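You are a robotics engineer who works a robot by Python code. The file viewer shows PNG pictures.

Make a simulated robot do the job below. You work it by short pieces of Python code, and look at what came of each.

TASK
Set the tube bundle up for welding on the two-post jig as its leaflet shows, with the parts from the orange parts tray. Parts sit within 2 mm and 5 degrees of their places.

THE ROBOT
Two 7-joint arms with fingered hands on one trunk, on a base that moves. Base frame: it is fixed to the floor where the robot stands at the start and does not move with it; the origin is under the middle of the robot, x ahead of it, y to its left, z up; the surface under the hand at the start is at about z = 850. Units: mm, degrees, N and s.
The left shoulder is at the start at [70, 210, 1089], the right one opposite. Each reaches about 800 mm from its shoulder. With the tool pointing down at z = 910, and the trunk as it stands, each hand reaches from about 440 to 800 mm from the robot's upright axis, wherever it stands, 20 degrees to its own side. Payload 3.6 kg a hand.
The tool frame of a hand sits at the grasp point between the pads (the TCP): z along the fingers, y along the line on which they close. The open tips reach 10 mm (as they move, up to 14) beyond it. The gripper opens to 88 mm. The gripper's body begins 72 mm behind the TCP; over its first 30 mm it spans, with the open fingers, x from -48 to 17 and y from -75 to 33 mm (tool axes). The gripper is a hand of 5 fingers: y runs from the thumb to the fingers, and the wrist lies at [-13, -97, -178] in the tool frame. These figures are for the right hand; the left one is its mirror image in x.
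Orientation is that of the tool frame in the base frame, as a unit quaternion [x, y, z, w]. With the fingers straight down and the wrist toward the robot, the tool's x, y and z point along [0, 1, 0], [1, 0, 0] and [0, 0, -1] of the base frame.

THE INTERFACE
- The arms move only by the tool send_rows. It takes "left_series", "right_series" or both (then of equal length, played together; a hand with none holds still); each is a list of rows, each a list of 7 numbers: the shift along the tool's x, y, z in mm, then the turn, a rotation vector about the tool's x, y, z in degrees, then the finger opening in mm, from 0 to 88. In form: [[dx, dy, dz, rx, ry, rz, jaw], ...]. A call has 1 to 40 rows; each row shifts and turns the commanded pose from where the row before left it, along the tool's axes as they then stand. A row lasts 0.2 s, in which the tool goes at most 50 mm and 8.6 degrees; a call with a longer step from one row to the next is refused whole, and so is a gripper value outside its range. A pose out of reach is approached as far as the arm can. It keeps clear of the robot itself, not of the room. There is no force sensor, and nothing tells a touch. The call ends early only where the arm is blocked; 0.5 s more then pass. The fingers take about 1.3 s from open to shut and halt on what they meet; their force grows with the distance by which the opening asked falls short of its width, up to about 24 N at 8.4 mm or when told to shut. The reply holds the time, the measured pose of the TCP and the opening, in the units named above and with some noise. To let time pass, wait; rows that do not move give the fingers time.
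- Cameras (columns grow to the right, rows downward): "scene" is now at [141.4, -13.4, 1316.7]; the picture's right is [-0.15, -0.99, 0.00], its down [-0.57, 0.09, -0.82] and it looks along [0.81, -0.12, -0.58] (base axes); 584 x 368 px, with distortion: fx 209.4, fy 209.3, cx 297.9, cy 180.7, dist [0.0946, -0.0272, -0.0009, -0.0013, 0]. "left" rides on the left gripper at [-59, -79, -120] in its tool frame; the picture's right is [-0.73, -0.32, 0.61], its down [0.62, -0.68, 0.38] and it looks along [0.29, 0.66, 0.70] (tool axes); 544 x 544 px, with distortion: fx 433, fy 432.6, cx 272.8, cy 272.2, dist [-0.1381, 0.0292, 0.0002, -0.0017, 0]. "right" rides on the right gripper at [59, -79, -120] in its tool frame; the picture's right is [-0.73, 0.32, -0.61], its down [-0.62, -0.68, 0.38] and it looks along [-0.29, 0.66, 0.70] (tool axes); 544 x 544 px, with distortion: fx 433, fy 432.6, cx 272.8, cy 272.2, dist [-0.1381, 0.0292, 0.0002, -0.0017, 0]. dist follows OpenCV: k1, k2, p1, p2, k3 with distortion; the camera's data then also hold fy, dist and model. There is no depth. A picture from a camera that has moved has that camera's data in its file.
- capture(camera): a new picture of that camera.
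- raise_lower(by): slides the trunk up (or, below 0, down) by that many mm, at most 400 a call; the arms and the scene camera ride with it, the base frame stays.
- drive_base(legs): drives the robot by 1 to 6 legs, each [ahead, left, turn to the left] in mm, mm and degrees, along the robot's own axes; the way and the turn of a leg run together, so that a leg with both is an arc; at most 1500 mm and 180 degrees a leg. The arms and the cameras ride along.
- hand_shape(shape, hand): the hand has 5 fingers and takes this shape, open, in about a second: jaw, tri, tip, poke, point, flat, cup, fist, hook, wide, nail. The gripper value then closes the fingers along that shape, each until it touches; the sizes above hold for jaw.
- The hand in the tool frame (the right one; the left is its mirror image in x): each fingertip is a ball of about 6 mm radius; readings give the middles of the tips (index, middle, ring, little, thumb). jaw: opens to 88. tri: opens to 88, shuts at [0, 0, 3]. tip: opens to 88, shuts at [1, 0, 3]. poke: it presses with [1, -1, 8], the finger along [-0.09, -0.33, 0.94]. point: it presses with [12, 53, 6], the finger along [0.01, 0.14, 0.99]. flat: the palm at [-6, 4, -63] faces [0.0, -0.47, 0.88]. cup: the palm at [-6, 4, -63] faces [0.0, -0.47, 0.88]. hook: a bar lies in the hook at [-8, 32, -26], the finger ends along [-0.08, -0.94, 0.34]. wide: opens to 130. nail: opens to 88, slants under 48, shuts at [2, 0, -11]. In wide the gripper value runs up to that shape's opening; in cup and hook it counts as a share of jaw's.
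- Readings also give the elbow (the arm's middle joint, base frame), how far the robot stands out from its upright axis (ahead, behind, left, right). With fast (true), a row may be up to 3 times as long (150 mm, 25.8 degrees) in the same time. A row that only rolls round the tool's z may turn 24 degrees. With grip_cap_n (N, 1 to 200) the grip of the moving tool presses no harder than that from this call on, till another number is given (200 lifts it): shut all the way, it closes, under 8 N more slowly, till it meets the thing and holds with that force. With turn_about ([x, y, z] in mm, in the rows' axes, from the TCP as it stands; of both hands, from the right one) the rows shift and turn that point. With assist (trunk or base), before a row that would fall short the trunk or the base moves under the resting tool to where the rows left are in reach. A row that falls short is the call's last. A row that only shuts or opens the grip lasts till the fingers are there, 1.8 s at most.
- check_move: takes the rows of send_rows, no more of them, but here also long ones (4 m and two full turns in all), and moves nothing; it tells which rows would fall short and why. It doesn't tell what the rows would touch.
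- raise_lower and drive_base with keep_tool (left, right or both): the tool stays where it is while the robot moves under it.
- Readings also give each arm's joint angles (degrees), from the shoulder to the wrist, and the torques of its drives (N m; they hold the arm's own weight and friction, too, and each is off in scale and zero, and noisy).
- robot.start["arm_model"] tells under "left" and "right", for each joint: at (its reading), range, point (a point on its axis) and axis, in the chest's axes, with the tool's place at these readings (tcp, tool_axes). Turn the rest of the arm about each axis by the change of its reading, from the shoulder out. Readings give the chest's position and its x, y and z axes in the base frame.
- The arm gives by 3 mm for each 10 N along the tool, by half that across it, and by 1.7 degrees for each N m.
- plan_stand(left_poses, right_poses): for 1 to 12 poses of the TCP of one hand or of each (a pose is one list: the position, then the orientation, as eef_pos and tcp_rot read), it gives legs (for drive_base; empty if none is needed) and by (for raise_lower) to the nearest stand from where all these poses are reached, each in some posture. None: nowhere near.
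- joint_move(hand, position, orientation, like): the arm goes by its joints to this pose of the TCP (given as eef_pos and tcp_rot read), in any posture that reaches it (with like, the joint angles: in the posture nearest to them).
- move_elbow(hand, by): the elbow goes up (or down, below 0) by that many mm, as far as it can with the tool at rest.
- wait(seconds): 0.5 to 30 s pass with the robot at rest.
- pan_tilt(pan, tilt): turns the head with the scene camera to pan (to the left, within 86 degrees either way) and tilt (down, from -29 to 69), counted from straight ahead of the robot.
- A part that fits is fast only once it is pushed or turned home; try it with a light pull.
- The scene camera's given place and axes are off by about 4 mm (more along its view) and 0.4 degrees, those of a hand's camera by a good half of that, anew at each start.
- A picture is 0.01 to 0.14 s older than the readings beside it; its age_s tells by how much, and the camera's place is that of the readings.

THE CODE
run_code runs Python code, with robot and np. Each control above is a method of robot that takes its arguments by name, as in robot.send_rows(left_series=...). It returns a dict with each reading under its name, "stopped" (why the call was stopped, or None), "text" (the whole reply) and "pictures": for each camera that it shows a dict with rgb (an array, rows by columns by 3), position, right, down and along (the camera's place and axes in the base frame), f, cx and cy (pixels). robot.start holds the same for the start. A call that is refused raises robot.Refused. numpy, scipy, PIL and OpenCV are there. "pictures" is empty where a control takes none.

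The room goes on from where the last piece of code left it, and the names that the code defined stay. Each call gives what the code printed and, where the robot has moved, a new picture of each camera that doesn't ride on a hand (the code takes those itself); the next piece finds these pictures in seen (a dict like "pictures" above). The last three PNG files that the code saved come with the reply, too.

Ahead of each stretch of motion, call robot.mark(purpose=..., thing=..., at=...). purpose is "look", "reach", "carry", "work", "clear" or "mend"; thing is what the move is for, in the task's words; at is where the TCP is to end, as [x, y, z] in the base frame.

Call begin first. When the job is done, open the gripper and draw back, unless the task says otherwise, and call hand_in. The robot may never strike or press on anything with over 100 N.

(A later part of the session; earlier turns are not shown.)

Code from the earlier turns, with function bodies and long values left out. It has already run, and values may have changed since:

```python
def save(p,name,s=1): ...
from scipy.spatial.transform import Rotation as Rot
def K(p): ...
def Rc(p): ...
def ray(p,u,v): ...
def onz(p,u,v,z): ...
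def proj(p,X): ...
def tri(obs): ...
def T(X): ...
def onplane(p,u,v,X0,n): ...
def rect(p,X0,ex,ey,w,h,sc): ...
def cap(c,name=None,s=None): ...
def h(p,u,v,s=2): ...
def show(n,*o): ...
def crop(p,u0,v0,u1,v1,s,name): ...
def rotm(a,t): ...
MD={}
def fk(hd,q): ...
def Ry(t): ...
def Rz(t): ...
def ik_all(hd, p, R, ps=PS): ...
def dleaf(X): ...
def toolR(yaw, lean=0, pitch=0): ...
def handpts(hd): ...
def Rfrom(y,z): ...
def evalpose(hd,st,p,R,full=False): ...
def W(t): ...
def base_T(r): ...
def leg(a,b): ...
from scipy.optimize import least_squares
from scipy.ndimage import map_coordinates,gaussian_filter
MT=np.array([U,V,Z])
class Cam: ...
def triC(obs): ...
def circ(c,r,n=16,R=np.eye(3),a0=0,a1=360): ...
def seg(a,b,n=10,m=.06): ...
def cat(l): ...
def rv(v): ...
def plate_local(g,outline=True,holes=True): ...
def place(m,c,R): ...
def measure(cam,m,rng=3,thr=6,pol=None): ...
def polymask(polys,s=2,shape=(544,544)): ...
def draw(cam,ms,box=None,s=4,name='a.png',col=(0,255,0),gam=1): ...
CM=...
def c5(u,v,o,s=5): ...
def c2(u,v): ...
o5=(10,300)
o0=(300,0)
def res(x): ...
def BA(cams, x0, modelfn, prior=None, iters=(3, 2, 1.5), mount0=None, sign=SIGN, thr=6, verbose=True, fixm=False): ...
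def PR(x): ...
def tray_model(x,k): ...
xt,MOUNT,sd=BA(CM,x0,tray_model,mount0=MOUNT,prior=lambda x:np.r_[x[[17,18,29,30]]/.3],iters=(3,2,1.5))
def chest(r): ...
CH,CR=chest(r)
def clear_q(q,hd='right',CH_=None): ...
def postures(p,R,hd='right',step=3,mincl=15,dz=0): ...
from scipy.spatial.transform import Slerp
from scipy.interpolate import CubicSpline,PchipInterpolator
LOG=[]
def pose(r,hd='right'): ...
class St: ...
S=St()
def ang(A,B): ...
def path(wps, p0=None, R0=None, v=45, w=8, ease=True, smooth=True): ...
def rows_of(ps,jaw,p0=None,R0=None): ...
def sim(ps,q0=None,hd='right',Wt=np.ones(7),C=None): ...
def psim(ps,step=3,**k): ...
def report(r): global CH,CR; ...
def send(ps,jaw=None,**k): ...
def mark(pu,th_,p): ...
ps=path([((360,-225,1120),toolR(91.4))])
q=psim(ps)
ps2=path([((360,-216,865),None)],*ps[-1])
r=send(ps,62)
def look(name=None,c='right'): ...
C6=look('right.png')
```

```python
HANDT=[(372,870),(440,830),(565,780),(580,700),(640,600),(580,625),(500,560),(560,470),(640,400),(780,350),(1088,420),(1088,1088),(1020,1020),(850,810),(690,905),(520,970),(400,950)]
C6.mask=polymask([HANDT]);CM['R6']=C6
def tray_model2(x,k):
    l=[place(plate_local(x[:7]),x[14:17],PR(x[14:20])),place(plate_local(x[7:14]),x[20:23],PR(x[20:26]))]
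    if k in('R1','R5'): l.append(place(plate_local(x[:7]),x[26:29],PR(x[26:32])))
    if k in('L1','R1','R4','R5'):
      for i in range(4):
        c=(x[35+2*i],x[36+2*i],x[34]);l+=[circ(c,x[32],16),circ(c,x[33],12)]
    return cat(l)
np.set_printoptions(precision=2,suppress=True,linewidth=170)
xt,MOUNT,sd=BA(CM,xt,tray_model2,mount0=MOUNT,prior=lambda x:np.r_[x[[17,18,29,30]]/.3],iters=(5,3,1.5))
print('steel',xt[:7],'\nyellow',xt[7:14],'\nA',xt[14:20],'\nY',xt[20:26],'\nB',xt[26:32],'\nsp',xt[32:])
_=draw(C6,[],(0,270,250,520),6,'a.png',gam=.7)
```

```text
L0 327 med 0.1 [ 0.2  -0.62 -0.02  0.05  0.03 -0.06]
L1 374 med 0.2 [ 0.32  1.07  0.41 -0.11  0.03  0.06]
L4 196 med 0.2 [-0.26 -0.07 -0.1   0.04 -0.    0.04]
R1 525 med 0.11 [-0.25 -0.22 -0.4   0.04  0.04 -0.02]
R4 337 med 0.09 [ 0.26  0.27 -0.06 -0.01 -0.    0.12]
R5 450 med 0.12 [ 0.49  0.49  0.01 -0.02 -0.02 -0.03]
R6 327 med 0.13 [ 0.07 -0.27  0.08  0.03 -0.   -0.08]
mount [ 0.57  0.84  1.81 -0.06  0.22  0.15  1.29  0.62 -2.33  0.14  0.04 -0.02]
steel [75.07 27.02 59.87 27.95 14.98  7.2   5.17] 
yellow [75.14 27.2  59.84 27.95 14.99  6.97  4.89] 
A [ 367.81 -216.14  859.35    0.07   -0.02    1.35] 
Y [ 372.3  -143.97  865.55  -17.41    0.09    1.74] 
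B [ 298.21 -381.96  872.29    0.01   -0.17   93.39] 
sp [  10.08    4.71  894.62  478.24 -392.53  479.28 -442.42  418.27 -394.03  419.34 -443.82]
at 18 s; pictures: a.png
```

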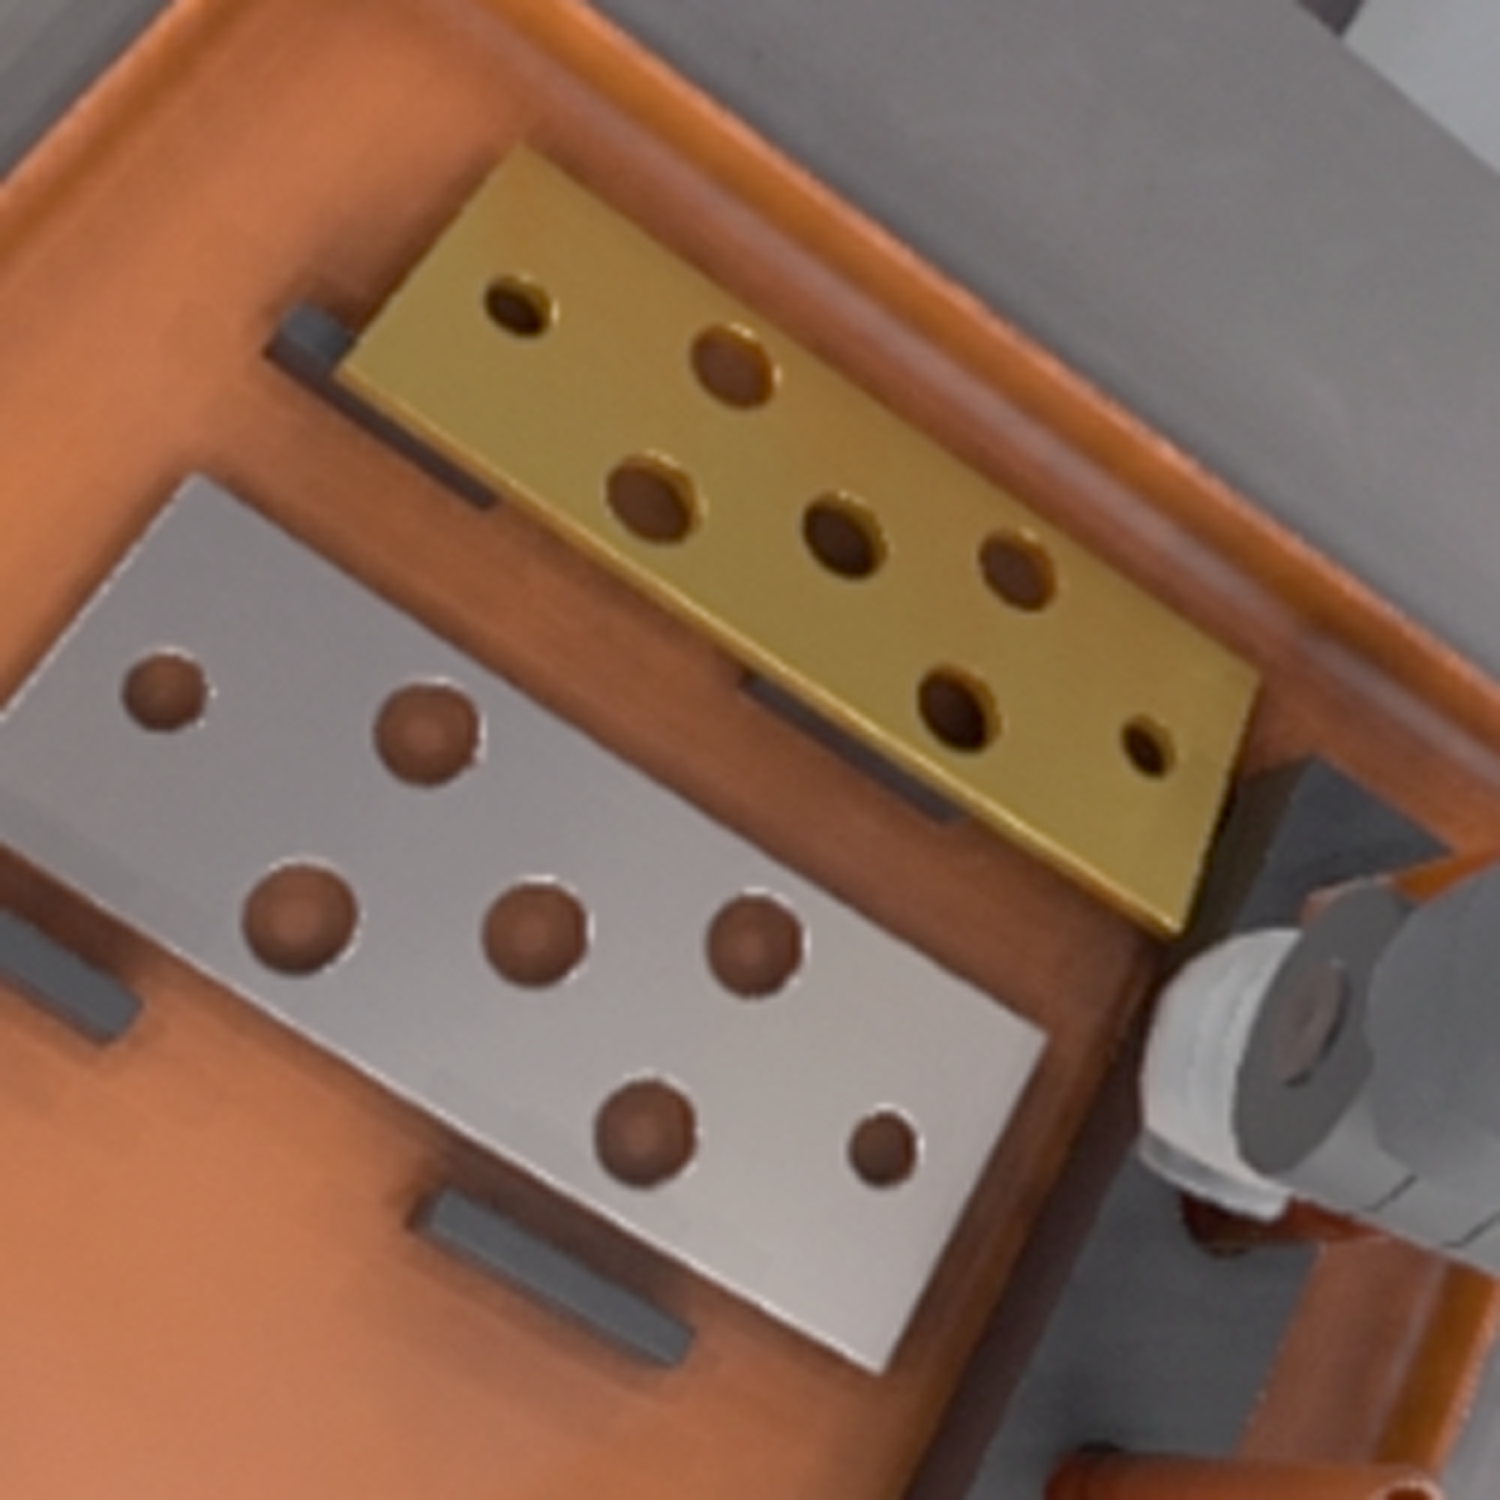

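```python
o6=(0,270)
def c6(u,v): return c5(u,v,o6,6)
print('bar top far-right corner',triC([(C6,*c6(695,1333)),(CM['L0'],*c5(594,413,o0))]))
print('bar top',triC([(C6,*c6(447,1188)),(CM['L0'],*c5(795,376,o0))]))
print('bar2 top',triC([(C6,*c6(143,1008)),(CM['L0'],*c5(1047,341,o0))]))
for uv in [(447,1188),(418,1222),(695,1333),(672,1368),(143,1008),(110,1043),(305,300),(278,333)]: print('top867',C6.onz(*c6(*uv),867))
for uv in [(265,352),(487,512),(740,688),(945,823)]: print('Ybar foot',C6.onz(*c6(*uv),854.5))
print('Ybar end',triC([(C6,*c6(278,333)),(CM['R5'],*c5(322,631,o5))]))
print('tray corner rim',triC([(C6,*c2(112,493)),(CM['R5'],*c5(72,468,o5))]))
print('rack corner',triC([(C6,*c6(1313,760)),(CM['L0'],*c5(228,922,o0)),(CM['R5'],*c5(805,248,o5))]))
print('rack corner2',triC([(C6,*c6(1457,850)),(CM['L0'],*c5(78,928,o0)),(CM['R5'],*c5(900,205,o5))]))
print('rack foot',CM['L0'].onz(*c5(128,978,o0),854.5),CM['L0'].onz(*c5(78,928,o0),877))
for uv in [(700,100),(1100,400),(1400,630)]: print('wall',C6.onz(*c6(*uv),854.5),C6.onz(*c6(*uv),868))
# finger tips in the tool frame seen by the camera
Rt=C6.tR;
def toolcam(c):
    p,R=pose(c.r);return R.T@(c.pos-p),R.T@c.R
print(toolcam(C6))
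CPOS=np.array([59.0,-79.5,-119.6]);CROT=Rot.from_matrix(np.array([[-.7255,.3234,-.6076],[-.624,-.6815,.3823],[-.2905,.6565,.6962]]).T).as_matrix()
CPOS=CPOS+CROT@MOUNT[6:9];CROT=CROT@rv(MOUNT[9:12]);print(CPOS)
def pt(X): return C6.pc((np.atleast_2d(X)-CPOS)@CROT)
print(pt([[7,37,3.5],[-7,37.5,3.2],[0,-38,2],[0,0,3],[60,0,5],[-60,0,5],[0,0,100]])*2)
```

```text
bar top far-right corner (array([ 414.11, -250.45,  866.78]), array([-0.43, -0.09, -0.37,  0.05]))
bar top (array([ 374.47, -251.45,  867.17]), array([-0.98, -0.25, -0.87,  0.15]))
bar2 top (array([ 329.64, -252.64,  865.5 ]), array([-0.64, -0.21, -0.6 ,  0.14]))
top867 [ 375.26 -251.2   867.  ]
top867 [ 374.46 -256.57  867.  ]
top867 [ 414.4  -250.37  867.  ]
top867 [ 414.02 -255.64  867.  ]
top867 [ 330.   -252.74  867.  ]
top867 [ 329.28 -258.29  867.  ]
top867 [ 288.75 -164.8   867.  ]
top867 [ 288.92 -170.99  867.  ]
Ybar foot [ 288.89 -169.79  854.5 ]
Ybar foot [ 327.96 -169.26  854.5 ]
Ybar foot [ 373.9  -168.42  854.5 ]
Ybar foot [ 412.44 -167.17  854.5 ]
Ybar end (array([ 288.8 , -169.65,  863.37]), array([-0.,  0.,  0., -0.]))
tray corner rim (array([ 249.11, -108.12,  868.54]), array([-0.13, -0.  ,  0.05, -0.08]))
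rack corner (array([ 454.44, -131.06,  873.79]), array([-0.7 , -0.24, -0.39,  0.11,  0.27, -0.05]))
rack corner2 (array([ 486.7 , -129.81,  876.18]), array([ 1.59,  1.11,  0.69, -0.67, -1.15, -0.24]))
rack foot [ 489.64 -130.36  854.5 ] [ 486.5  -128.56  877.  ]
wall [314.51 -93.35 854.5 ] [ 314.04 -100.86  868.  ]
wall [398.27 -91.26 854.5 ] [394.87 -98.84 868.  ]
wall [467.25 -91.18 854.5 ] [461.46 -98.76 868.  ]
(array([  59.22,  -79.5 , -121.01]), array([[-0.73, -0.63, -0.29],
       [ 0.32, -0.68,  0.66],
       [-0.61,  0.39,  0.69]]))
[  58.35  -81.04 -121.77]
[[541.62 544.09]
 [591.11 583.12]
 [422.63 896.15]
 [504.9  705.  ]
 [230.78 499.45]
 [712.92 868.59]
 [294.69 795.24]]
at 18 s; pictures: none, as the robot has not moved
```

```python
def tcp_of(c):
    R=c.R@CROT.T;return c.pos-R@CPOS,R
def drot(A,B): return np.degrees(Rot.from_matrix(A@B.T).as_rotvec())
p,R=tcp_of(C6);print('vision tcp',p,p-C6.tp,drot(R,C6.tR))
GS=np.array([75.05,27.05,60,28,15,7.15,5.1]);GY=np.array([75.1,27.15,60,28,15,7.0,4.9])
def locate(cam,m,iters=(6,3,1.5),thr=6,sign=(1.2,1.2,1.2,.15,.15,.15),pol=None):
    d=np.zeros(6);mo=MOUNT[6:] if cam.name=='right' else MOUNT[:6];sign=np.array(sign)
    for rng in iters:
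        cam.adj(mo,d);mm=m(cam) if callable(m) else m;a,n,ok=measure(cam,mm,rng,thr,pol)
        def res(d):
            cam.adj(mo,d);e=((cam.proj(mm[0][ok])-a[ok])*n[ok]).sum(1)/(.35 if rng<2.5 else 1)
            return np.r_[np.sign(e)*np.sqrt(np.log1p(e*e)),d/sign]
        d=least_squares(res,d,max_nfev=30).x
    cam.adj(mo,d);cam.d=d;e=((cam.proj(mm[0][ok])-a[ok])*n[ok]).sum(1)
    p,R=tcp_of(cam);print('locate n',ok.sum(),'med',np.median(np.abs(e)).round(2),'d',d,'| tcp',p,'off',p-cam.tp,drot(R,cam.tR));return p,R
mA=place(plate_local(GS),xt[14:17],PR(xt[14:20]));mY=place(plate_local(GY),xt[20:23],PR(xt[20:26]))
off=p-C6.tp
ps=path([(np.array([362,-216.8,893])-off,toolR(91.4))]);psim(ps)
r=send(ps,59)
C7=look();C7.mask=polymask([HANDT]);locate(C7,cat([mA,mY]));_=draw(C7,[mA,mY],None,2,'a.png');print(r['right_fingertips'])
```

```text
vision tcp [ 357.49 -226.93 1120.67] [-2.51 -1.93  0.67] [-0.01  0.01 -0.23]
0 [ 360. -224. 1100.] [  98.   62. -112.   95.  116.  -44.  -40.] err 0.0 cl [180. 134.] elb [ 224. -560. 1352.]
3 [ 363. -219.  983.] [  82.   55. -111.   84.  121.  -32.  -52.] err 0.0 cl [121.  98.] elb [ 234. -529. 1301.]
6 [ 365. -215.  892.] [  67.   47. -105.   69.  128.  -29.  -67.] err 0.0 cl [ 71. 134.] elb [ 230. -495. 1242.]
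min clearance [71. 98.] max err 0.1
t 20.3 stop None tcp [ 362.78 -218.5   893.1 ] d [-1.74 -3.62  0.77] dR [-0.1  0.  -0.3] open 59.3
 q [67.9, 48.9, -106.6, 72.2, 127.5, -28.0, -65.5] elb [ 228.83 -503.37 1244.3 ] cl [ 73. 130.] chest [-222.64 -287.41 1336.4 ] tq [14.18, 1.36, 3.34, 0.82, 0.16, 0.32, 0.01]
["right joints allow a turn about the tool's z of: [20.0, -50.0]"]
locate n 184 med 0.37 d [ 0.8   0.49 -0.11  0.02 -0.18 -0.12] | tcp [ 360.57 -217.93  893.29] off [-3.95 -3.06  0.95] [-0.06  0.21 -0.17]
[[6.7, 35.3, 3.6], [-7.8, 36.5, 3.1], [-20.7, -6.6, -46.3], [-31.5, -7.8, -51.8], [0.1, -35.6, 1.4]]
at 20 s; pictures: scene, a.png
```

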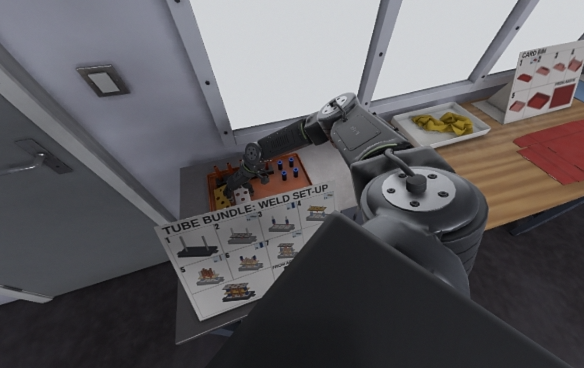

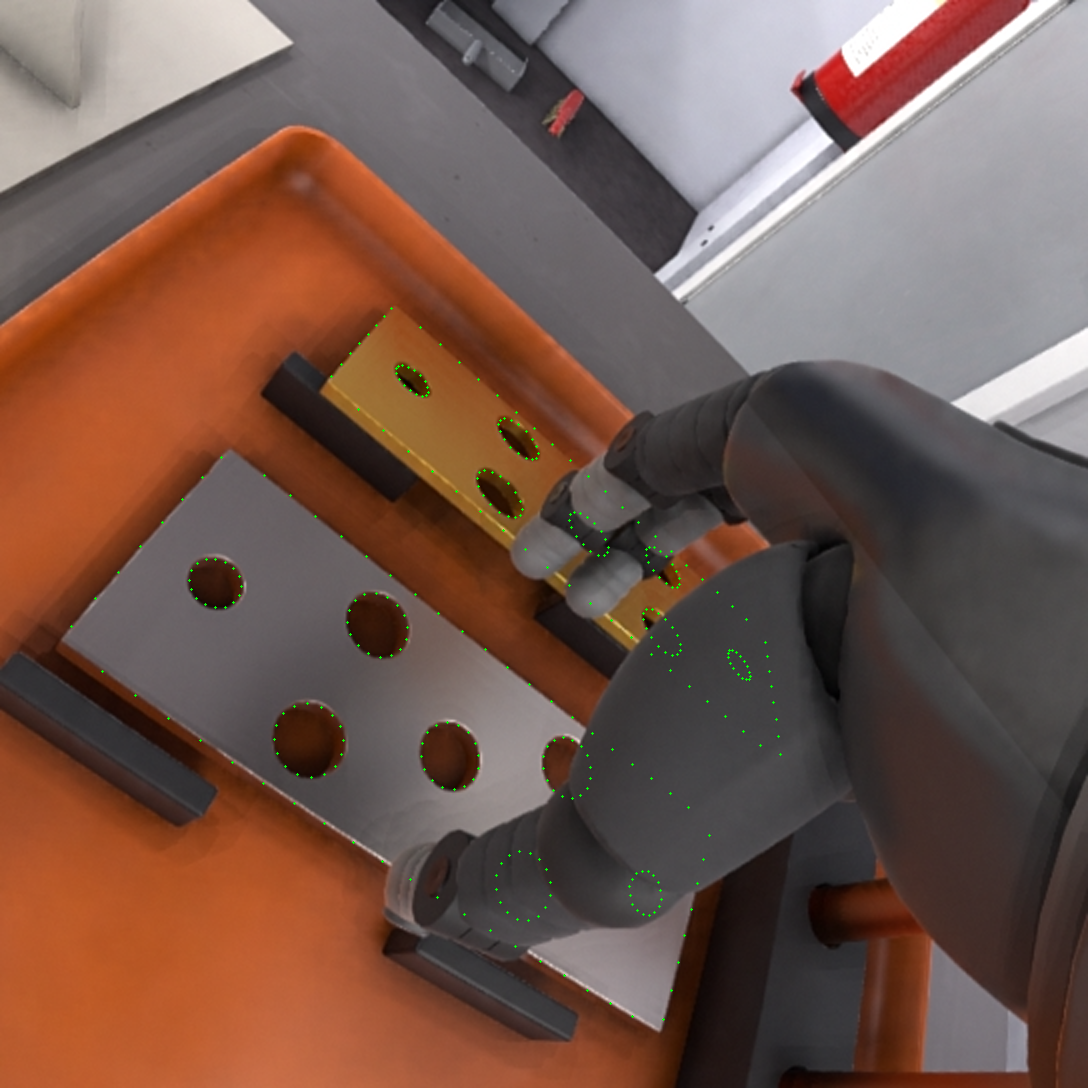

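```python
p,R=tcp_of(C7);off=p-S.p
ps=path([(np.array([362,-217.0,862.6])-off,toolR(91.5))],v=14)
r=send(ps,59)
C8=look();C8.mask=polymask([HANDT]);locate(C8,cat([mA,mY]));_=draw(C8,[mA,mY],None,2,'a.png');print(r['right_fingertips'])
```

```text
t 21.7 stop None tcp [ 362.98 -216.71  864.  ] d [-2.96 -2.76  2.35] dR [ 0.2 -0.1 -0.3] open 59.0
 q [61.7, 45.5, -101.7, 65.0, 129.9, -29.0, -71.7] elb [ 223.24 -489.71 1216.1 ] cl [ 52. 145.] chest [-224.82 -286.74 1337.  ] tq [12.48, 2.06, 2.47, 0.71, 0.07, 0.31, 0.01]
["right joints allow a turn about the tool's z of: [30.0, -40.0]"]
locate n 139 med 0.5 d [ 0.48  1.16 -0.7   0.24 -0.05 -0.03] | tcp [ 362.2  -216.74  863.9 ] off [-3.74 -2.8   2.25] [ 0.4   0.11 -0.22]
[[6.7, 35.3, 3.6], [-6.8, 36.0, 3.7], [-20.7, -6.6, -46.3], [-31.5, -7.8, -51.8], [0.1, -35.6, 1.4]]
at 22 s; pictures: scene, a.png
```

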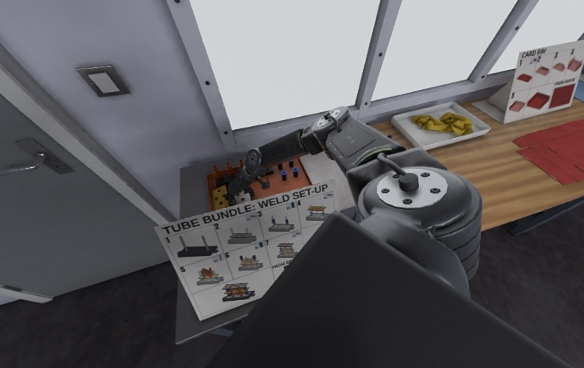

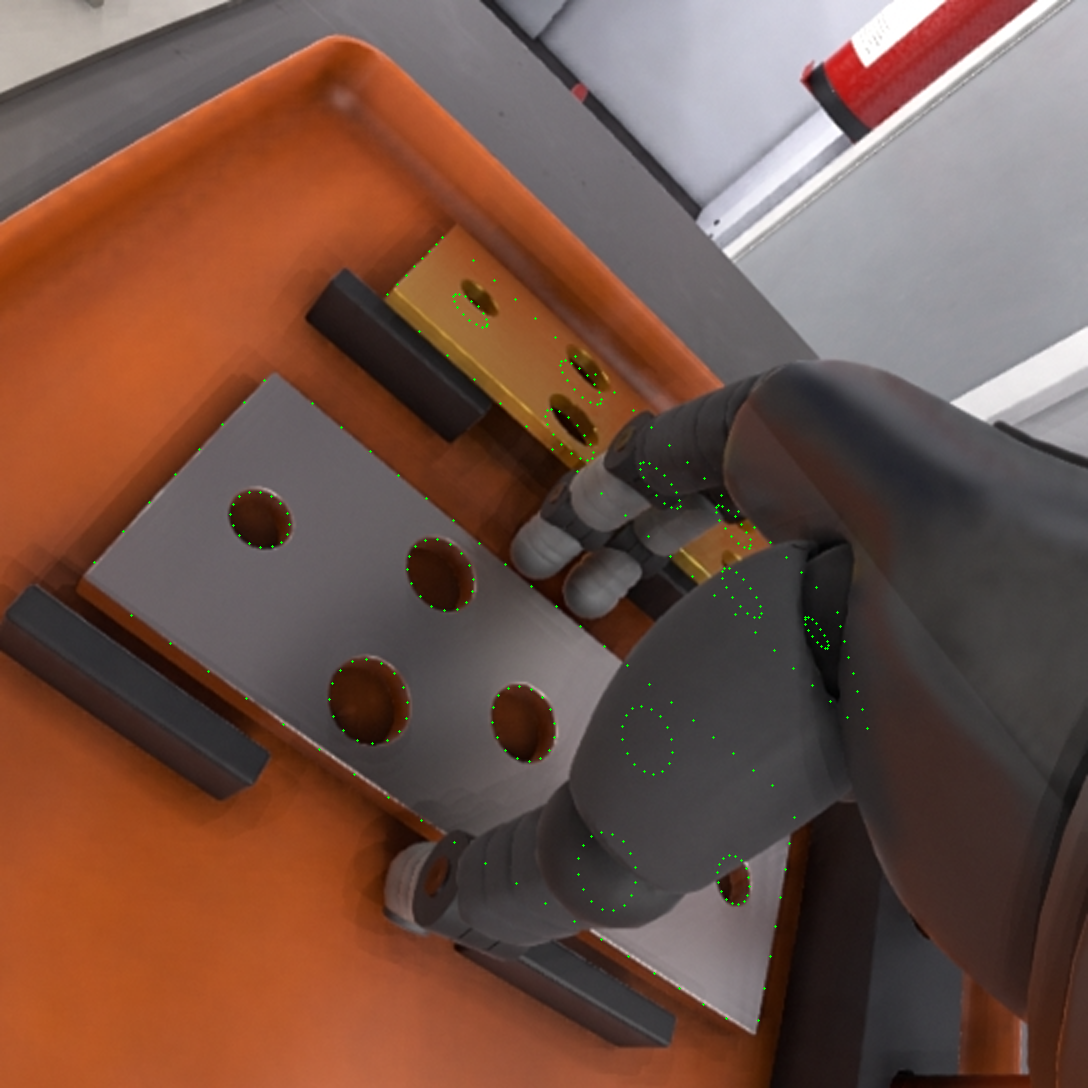

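```python
r=send([(S.p+[0,0,-1],S.R)],59)
r=send([(S.p,S.R)],0,grip_cap_n=24);print(r['right_fingertips'])
C9=look();
mark('carry','steel plate',(165,-650,875))
r=send(path([(S.p+[0,-3,45],None)],v=15),0);print(r['right_fingertips'])
C10=look('right.png');save(C9.p,'a.png',2)
```

```text
t 22.3 stop None tcp [ 363.24 -215.48  863.  ] d [-2.71 -1.54  2.35] dR [ 0.4 -0.2 -0.5] open 58.6
 q [61.6, 45.4, -101.5, 64.9, 129.9, -28.9, -71.8] elb [ 223.24 -489.71 1216.1 ] cl [ 51. 145.] chest [-225.09 -286.91 1337.  ] tq [11.63, 1.23, 2.2, 0.36, 0.04, 0.21, 0.05]
["right joints allow a turn about the tool's z of: [30.0, -40.0]"]
t 23.2 stop None tcp [ 362.97 -214.86  863.6 ] d [-2.97 -0.92  2.95] dR [ 0.4  0.1 -0.2] open 52.0
 q [61.6, 45.2, -101.6, 64.8, 129.9, -29.0, -71.7] elb [ 222.03 -487.12 1219.8 ] cl [ 51. 145.] chest [-224.94 -286.11 1337.  ] tq [11.08, 3.07, 1.86, 0.38, -0.18, 0.17, -0.04]
["right joints allow a turn about the tool's z of: [30.0, -40.0]"]
[[6.7, 30.5, 3.3], [-7.2, 29.2, 3.1], [-20.7, -6.6, -46.3], [-31.5, -7.8, -51.8], [0.0, -35.5, 1.8]]
t 24.8 stop None tcp [ 363.59 -219.71  905.5 ] d [-2.36 -2.76 -0.15] dR [ 0.1 -0.   0. ] open 9.9
 q [69.7, 49.8, -107.4, 73.4, 127.5, -28.9, -65.1] elb [ 232.3  -507.63 1253.9 ] cl [ 80. 125.] chest [-224.05 -288.31 1338.3 ] tq [13.99, 1.02, 3.17, 0.53, 0.3, 0.23, 0.06]
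["right joints allow a turn about the tool's z of: [10.0, -60.0]"]
[[7.9, 10.0, 4.5], [-7.2, 13.0, 4.4], [-21.6, -6.3, -46.6], [-29.9, -6.8, -52.0], [-0.4, -10.7, 3.0]]
at 25 s; pictures: scene, right.png, a.png
```

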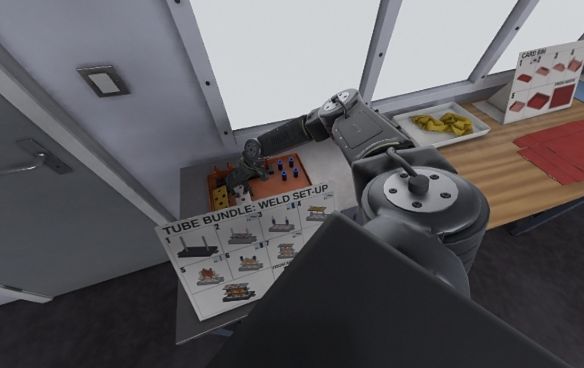

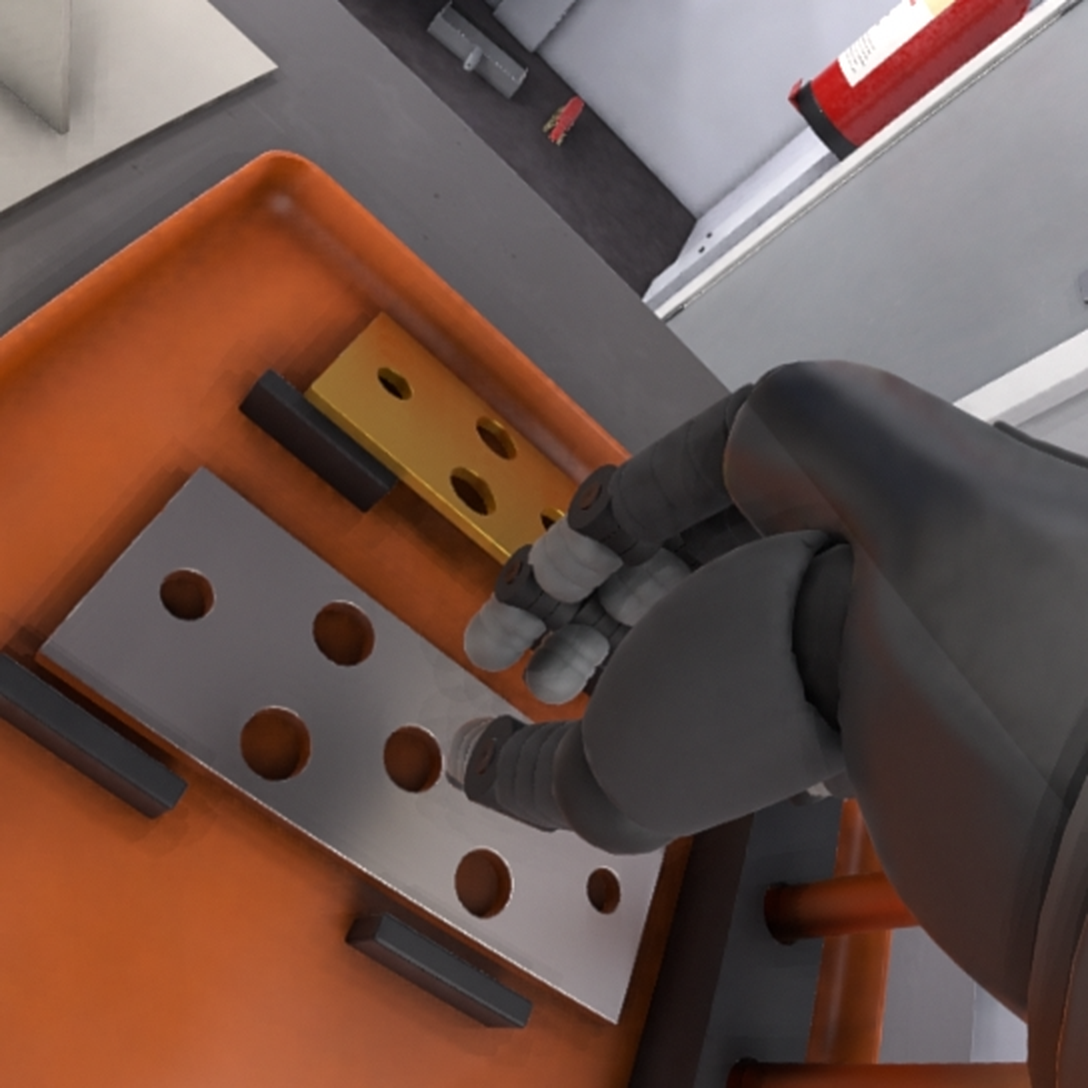

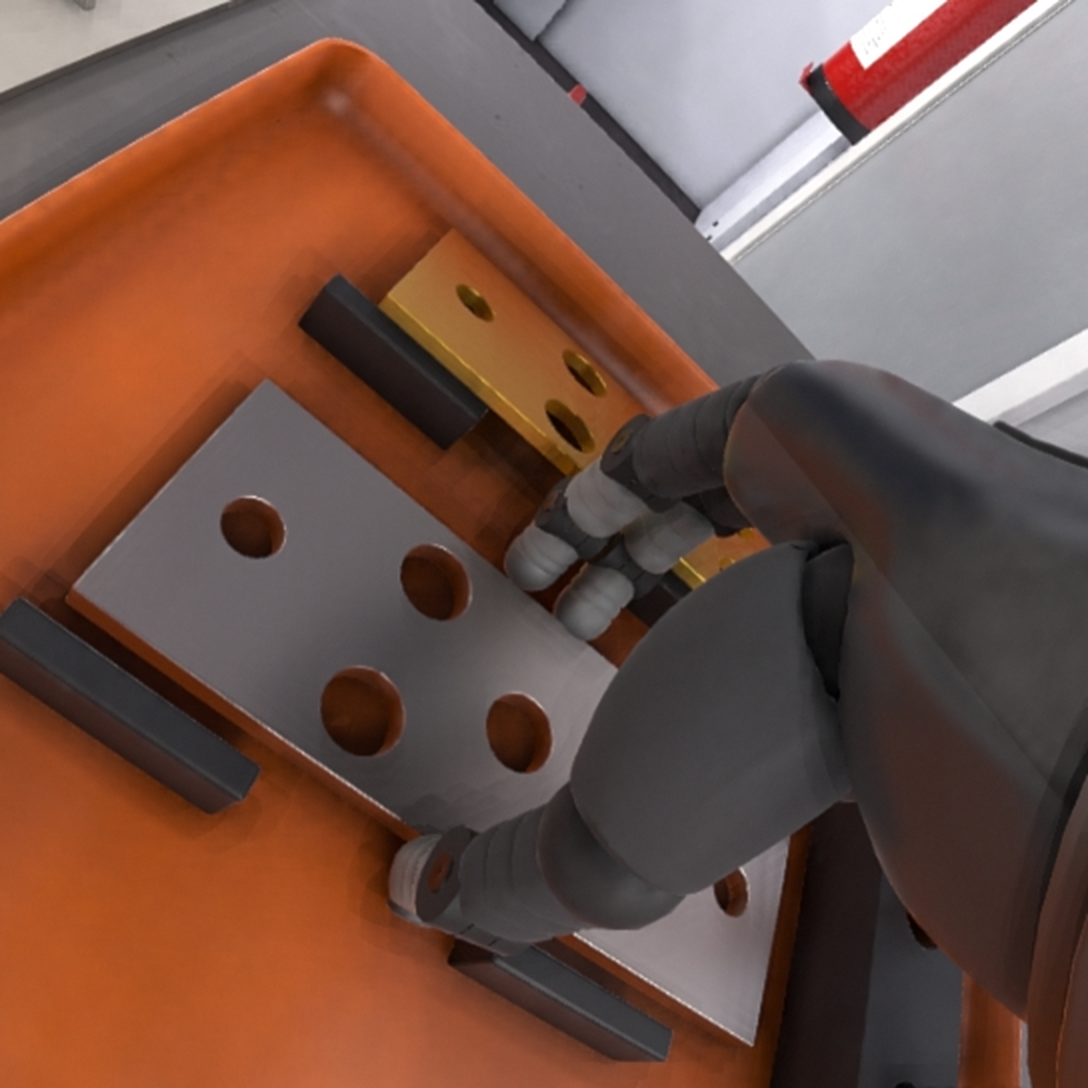

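```python
def fitobj(cam,x0,modelfn,iters=(6,3,1.5),thr=6,prior=None,pol=None,verbose=True):
    x=np.array(x0,float)
    for rng in iters:
        a,n,ok=measure(cam,modelfn(x),rng,thr,pol)
        def res(x):
            e=((cam.proj(modelfn(x)[0][ok])-a[ok])*n[ok]).sum(1)/(.35 if rng<2.5 else 1)
            e=np.sign(e)*np.sqrt(np.log1p(e*e));return e if prior is None else np.r_[e,prior(x)]
        sol=least_squares(res,x,max_nfev=40);x=sol.x
    e=((cam.proj(modelfn(x)[0][ok])-a[ok])*n[ok]).sum(1);sd=np.sqrt(np.diag(np.linalg.pinv(sol.jac.T@sol.jac)))
    if verbose:print('fit n',ok.sum(),'/',len(ok),'med',np.median(np.abs(e)).round(2),'x',x,'sd',sd)
    return x
def toolview(c):
    t=Cam(c.p);t.pos=CPOS.copy();t.R=CROT.copy();t.mask=c.mask;return t
C9.mask=polymask([HANDT,[(495,560),(560,470),(640,600),(590,650),(540,620)]])
def pm(g): return lambda x:place(plate_local(g),x[:3],PR(x))
t8=toolview(C8);x8=fitobj(t8,[-5.6,.5,4.5,0,0,0],pm(GS))
t9=toolview(C9);x9=fitobj(t9,[-5.6,-1,4.5,0,0,0],pm(GS))
def ball(c,r,cam,n=24):
    d=np.array(c)-cam.pos;D=np.linalg.norm(d);d/=D;e1=np.cross(d,[0,0,1.]);e1/=np.linalg.norm(e1)
    return circ(np.array(c)-d*r*r/D,r*np.sqrt(1-r*r/D/D),n,np.array([e1,np.cross(d,e1),d]).T)
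def edge_at(x,dz): return place(seg((-75,-27,dz),(75,-27,dz),40),x[:3],PR(x))
draw(t9,[pm(GS)(x9),edge_at(x9,4),edge_at(x9,6)]+[ball(c,rr,t9) for c,rr in [((6.7,30.5,3.3),6),((-7.2,29.2,3.1),6),((0,-35.5,1.8),7)]],(130,230,340,490),6,'a.png',gam=.7)
_=draw(t8,[pm(GS)(x8),edge_at(x8,4),edge_at(x8,6)]+[ball(c,rr,t9) for c,rr in [((6.7,35.3,3.6),6),((-6.8,36,3.7),6),((0,-35.6,1.4),7)]],(130,230,340,490),6,'b.png',gam=.7)
```

```text
fit n 109 / 168 med 0.48 x [-5.61  0.44  4.49  0.32 -0.13 -0.03] sd [0.04 0.08 0.11 0.15 0.1  0.07]
fit n 112 / 168 med 0.45 x [-5.52 -2.    4.26  0.67  0.02 -0.1 ] sd [0.03 0.07 0.1  0.14 0.08 0.05]
at 25 s; pictures: a.png, b.png
```

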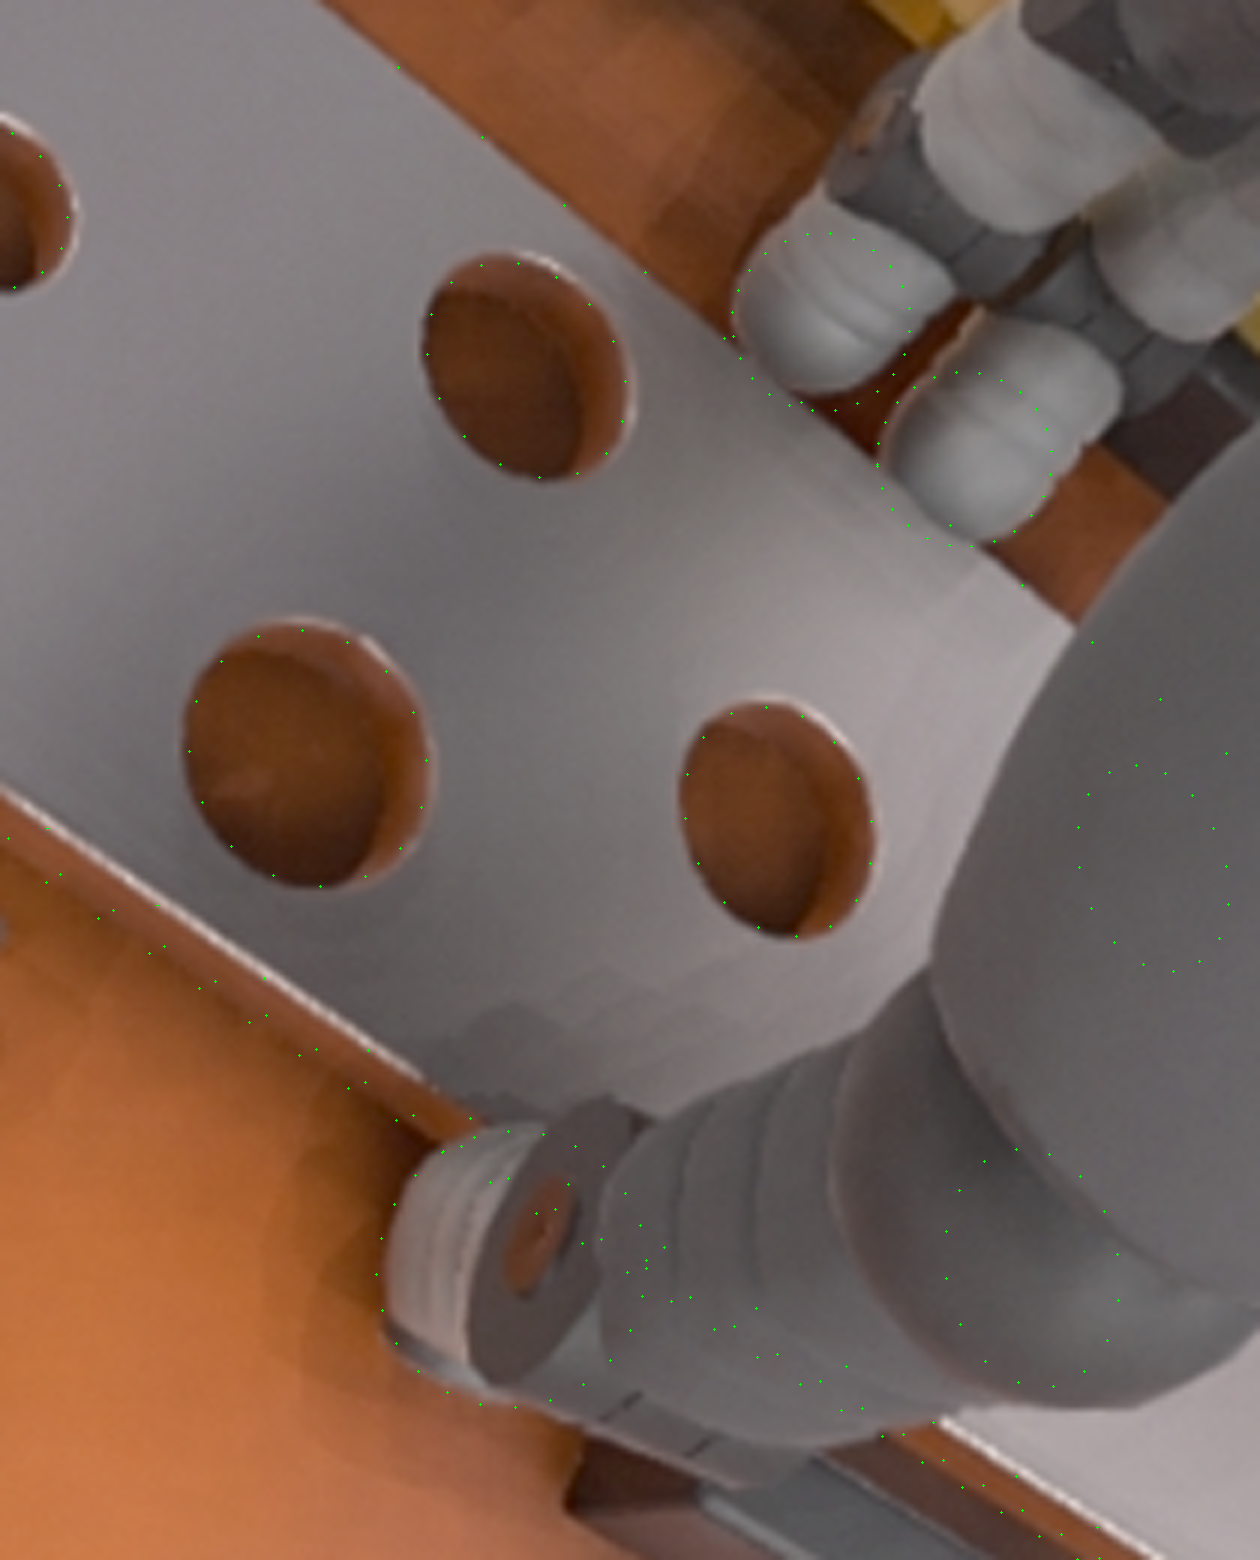

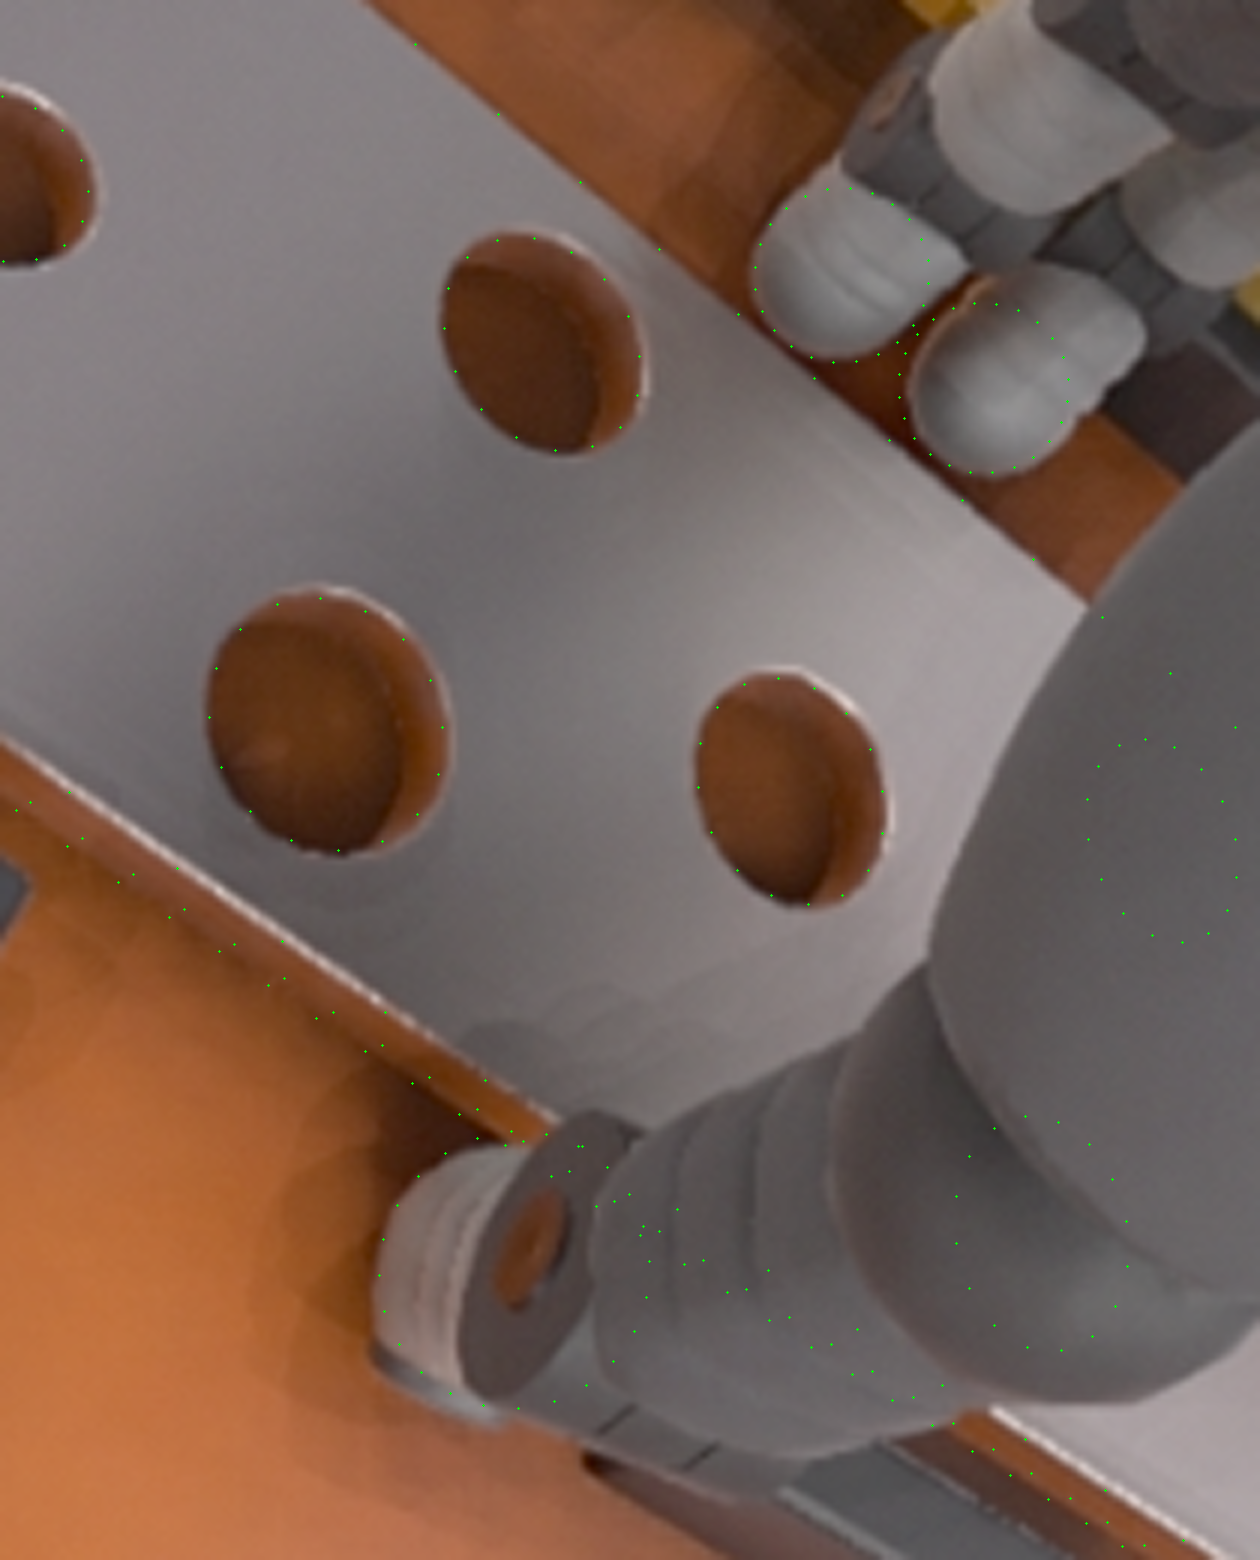

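```python
def boxtop(c,yaw,L,Wd,z):
    C=[(L,Wd,0),(L,-Wd,0),(-L,-Wd,0),(-L,Wd,0)];return place(cat([seg(C[i],C[(i+1)%4],3 if i%2==0 else 10,.15) for i in range(4)]),np.array([c[0],c[1],z]),Rz(np.radians(yaw)))
C10.mask=polymask([[(440,740),(455,630),(530,540),(600,455),(780,350),(1088,420),(1088,1088),(1020,1020),(850,810),(660,865),(520,830)]])
def sc_model(x,k):
    l=[]
    a=x[0:3] if k in('R6','R7','R8') else (x[3:6] if k=='R9' else x[6:9])
    l.append(place(plate_local(GS),np.array([a[0],a[1],x[9]]),Rz(np.radians(a[2]))))
    y=x[10:16] if k in('R6','R7') else x[16:22]
    l.append(place(plate_local(GY),y[:3],PR(y)))
    l+=[boxtop(x[22:24],x[24],20,x[25],x[26]),boxtop(x[22:24]-85*np.array([np.cos(np.radians(x[24])),np.sin(np.radians(x[24]))]),x[24],20,x[25],x[26])]
    return cat(l)
cams=dict(R6=C6,R7=C7,R8=C8,R9=C9,R10=C10);C9.d=C8.d.copy()
x0=np.r_[367.8,-216.1,1.35,367.8,-217.3,1.35,367.8,-217.3,1.35,859.35,xt[20:26],xt[20:26]+[0,3,0,2,0,0],394.5,-253.5,1.4,2.7,866.8]
xs,_,sd=BA(cams,x0,sc_model,mount0=MOUNT,fixm=True,iters=(8,5,3,1.5));print(xs[:10],'\n',xs[10:22],'\n',xs[22:])
_=draw(C10,[sc_model(xs,'R10')],None,2,'a.png',gam=.7)
for t,x in((t8,x8),(t9,x9)):
    for dz in np.arange(3,7.1,.5):
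        m=place(cat([circ((a,b,dz),6.9,10,a0=100,a1=200) for a,b in[(0,0),(28,15),(28,-15)]]),x[:3],PR(x));m2=place(seg((20,-27,dz),(70,-27,dz),20),x[:3],PR(x))
        o=[]
        for mm in(m,m2):
            a=t.proj(mm[0]);b=t.proj(mm[0]+mm[1]*.2)-a;b/=np.linalg.norm(b,axis=1)[:,None];n=np.c_[b[:,1],-b[:,0]]
            f=lambda q:np.stack([map_coordinates(g,[q[:,1],q[:,0]],order=1) for g in t.g],-1)
            o.append(np.linalg.norm((f(a+.5*n)-f(a-.5*n)).mean(0)).round(1))
        print(dz,o,end=' | ')
    print()
```

```text
R6 359 med 0.15 [-0.2  -0.43  0.21 -0.    0.02  0.07]
R7 217 med 0.25 [ 0.17  0.29 -0.01  0.03 -0.11  0.04]
R8 216 med 0.25 [-0.12  0.43 -0.45  0.08 -0.03  0.06]
R9 217 med 0.27 [ 0.03  0.46  0.32  0.04 -0.11  0.11]
R10 252 med 0.29 [ 0.13 -0.74 -0.08  0.06  0.03  0.  ]
mount [ 0.57  0.84  1.81 -0.06  0.22  0.15  1.29  0.62 -2.33  0.15  0.04 -0.01]
[ 367.19 -216.02    1.2   367.26 -215.83    1.22  367.36 -217.      1.81  859.02] 
 [ 371.96 -143.72  865.08  -17.2     0.37    1.71  371.83 -137.75  864.11  -15.51    0.1     1.3 ] 
 [ 394.24 -253.08    1.16    2.83  866.52]
3.0 [np.float64(7.2), np.float64(1.9)] | 3.5 [np.float64(7.2), np.float64(2.3)] | 4.0 [np.float64(8.0), np.float64(4.1)] | 4.5 [np.float64(8.2), np.float64(8.6)] | 5.0 [np.float64(6.4), np.float64(14.9)] | 5.5 [np.float64(3.2), np.float64(16.6)] | 6.0 [np.float64(0.9), np.float64(11.9)] | 6.5 [np.float64(0.7), np.float64(5.5)] | 7.0 [np.float64(1.1), np.float64(1.8)] | 
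3.0 [np.float64(7.3), np.float64(2.2)] | 3.5 [np.float64(7.8), np.float64(3.1)] | 4.0 [np.float64(7.8), np.float64(5.7)] | 4.5 [np.float64(7.9), np.float64(10.9)] | 5.0 [np.float64(6.3), np.float64(15.8)] | 5.5 [np.float64(3.6), np.float64(15.4)] | 6.0 [np.float64(1.5), np.float64(9.4)] | 6.5 [np.float64(0.2), np.float64(3.7)] | 7.0 [np.float64(0.7), np.float64(1.5)] |
at 25 s; pictures: a.png
```

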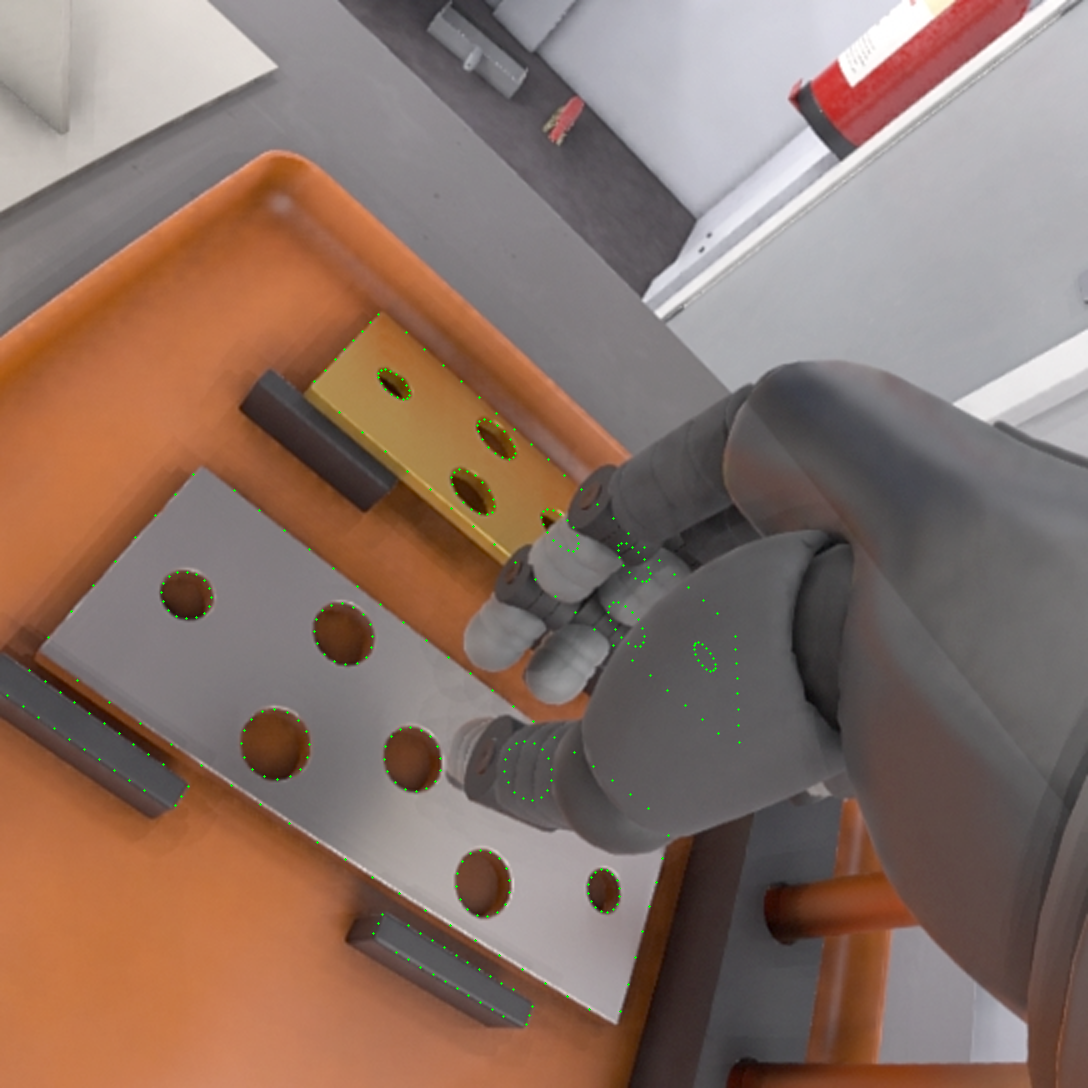

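```python
xA=np.array([367.6,-217.1,859.1,0,0,1.8]);xY=np.array([372.0,-137.9,864.2,-15.5,0.1,1.3])
mA=place(plate_local(GS),xA[:3],PR(xA));mY=place(plate_local(GY),xY[:3],PR(xY))
p,R=locate(C10,cat([mA,mY]));off=p-S.p;print(off)
mark('mend','steel plate',(364,-217.3,863.6))
Rg=toolR(91.8,0,-0.9)
ps=path([(np.array([363.5,-217.6,880])-off,Rg)],v=14)
r=send(ps+[ps[-1]],[30,50]+[58]*(len(ps)-1))
C=look();C.mask=polymask([HANDT]);p,R=locate(C,cat([mA,mY]));off=p-S.p;print(r['right_fingertips'])
_=draw(C,[mA,mY],None,2,'a.png')
```

```text
locate n 218 med 0.3 d [ 0.23 -0.6  -0.15  0.06  0.04 -0.02] | tcp [ 362.93 -219.39  905.22] off [-3.02 -2.44 -0.42] [0.05 0.12 0.05]
[-3.02 -2.44 -0.42]
t 26.3 stop None tcp [ 363.85 -216.92  880.9 ] d [-2.66 -1.76  0.48] dR [-0.2 -0.  -0.3] open 57.6
 q [64.2, 47.5, -103.2, 68.4, 129.8, -29.0, -70.5] elb [ 227.97 -498.97 1232.5 ] cl [ 62. 138.] chest [-224.05 -288.31 1338.3 ] tq [14.29, 2.28, 3.39, 1.01, 0.24, 0.24, 0.04]
["right joints allow a turn about the tool's z of: [30.0, -50.0]"]
locate n 182 med 0.34 d [ 0.26 -0.74  0.01  0.02 -0.07  0.08] | tcp [ 363.12 -217.03  881.07] off [-3.4  -1.88  0.65] [-0.07  0.14 -0.24]
[[8.7, 35.0, 3.1], [-6.4, 35.0, 3.4], [-21.6, -6.3, -46.6], [-29.9, -6.8, -52.0], [-0.6, -36.0, 2.6]]
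at 26 s; pictures: scene, a.png
```

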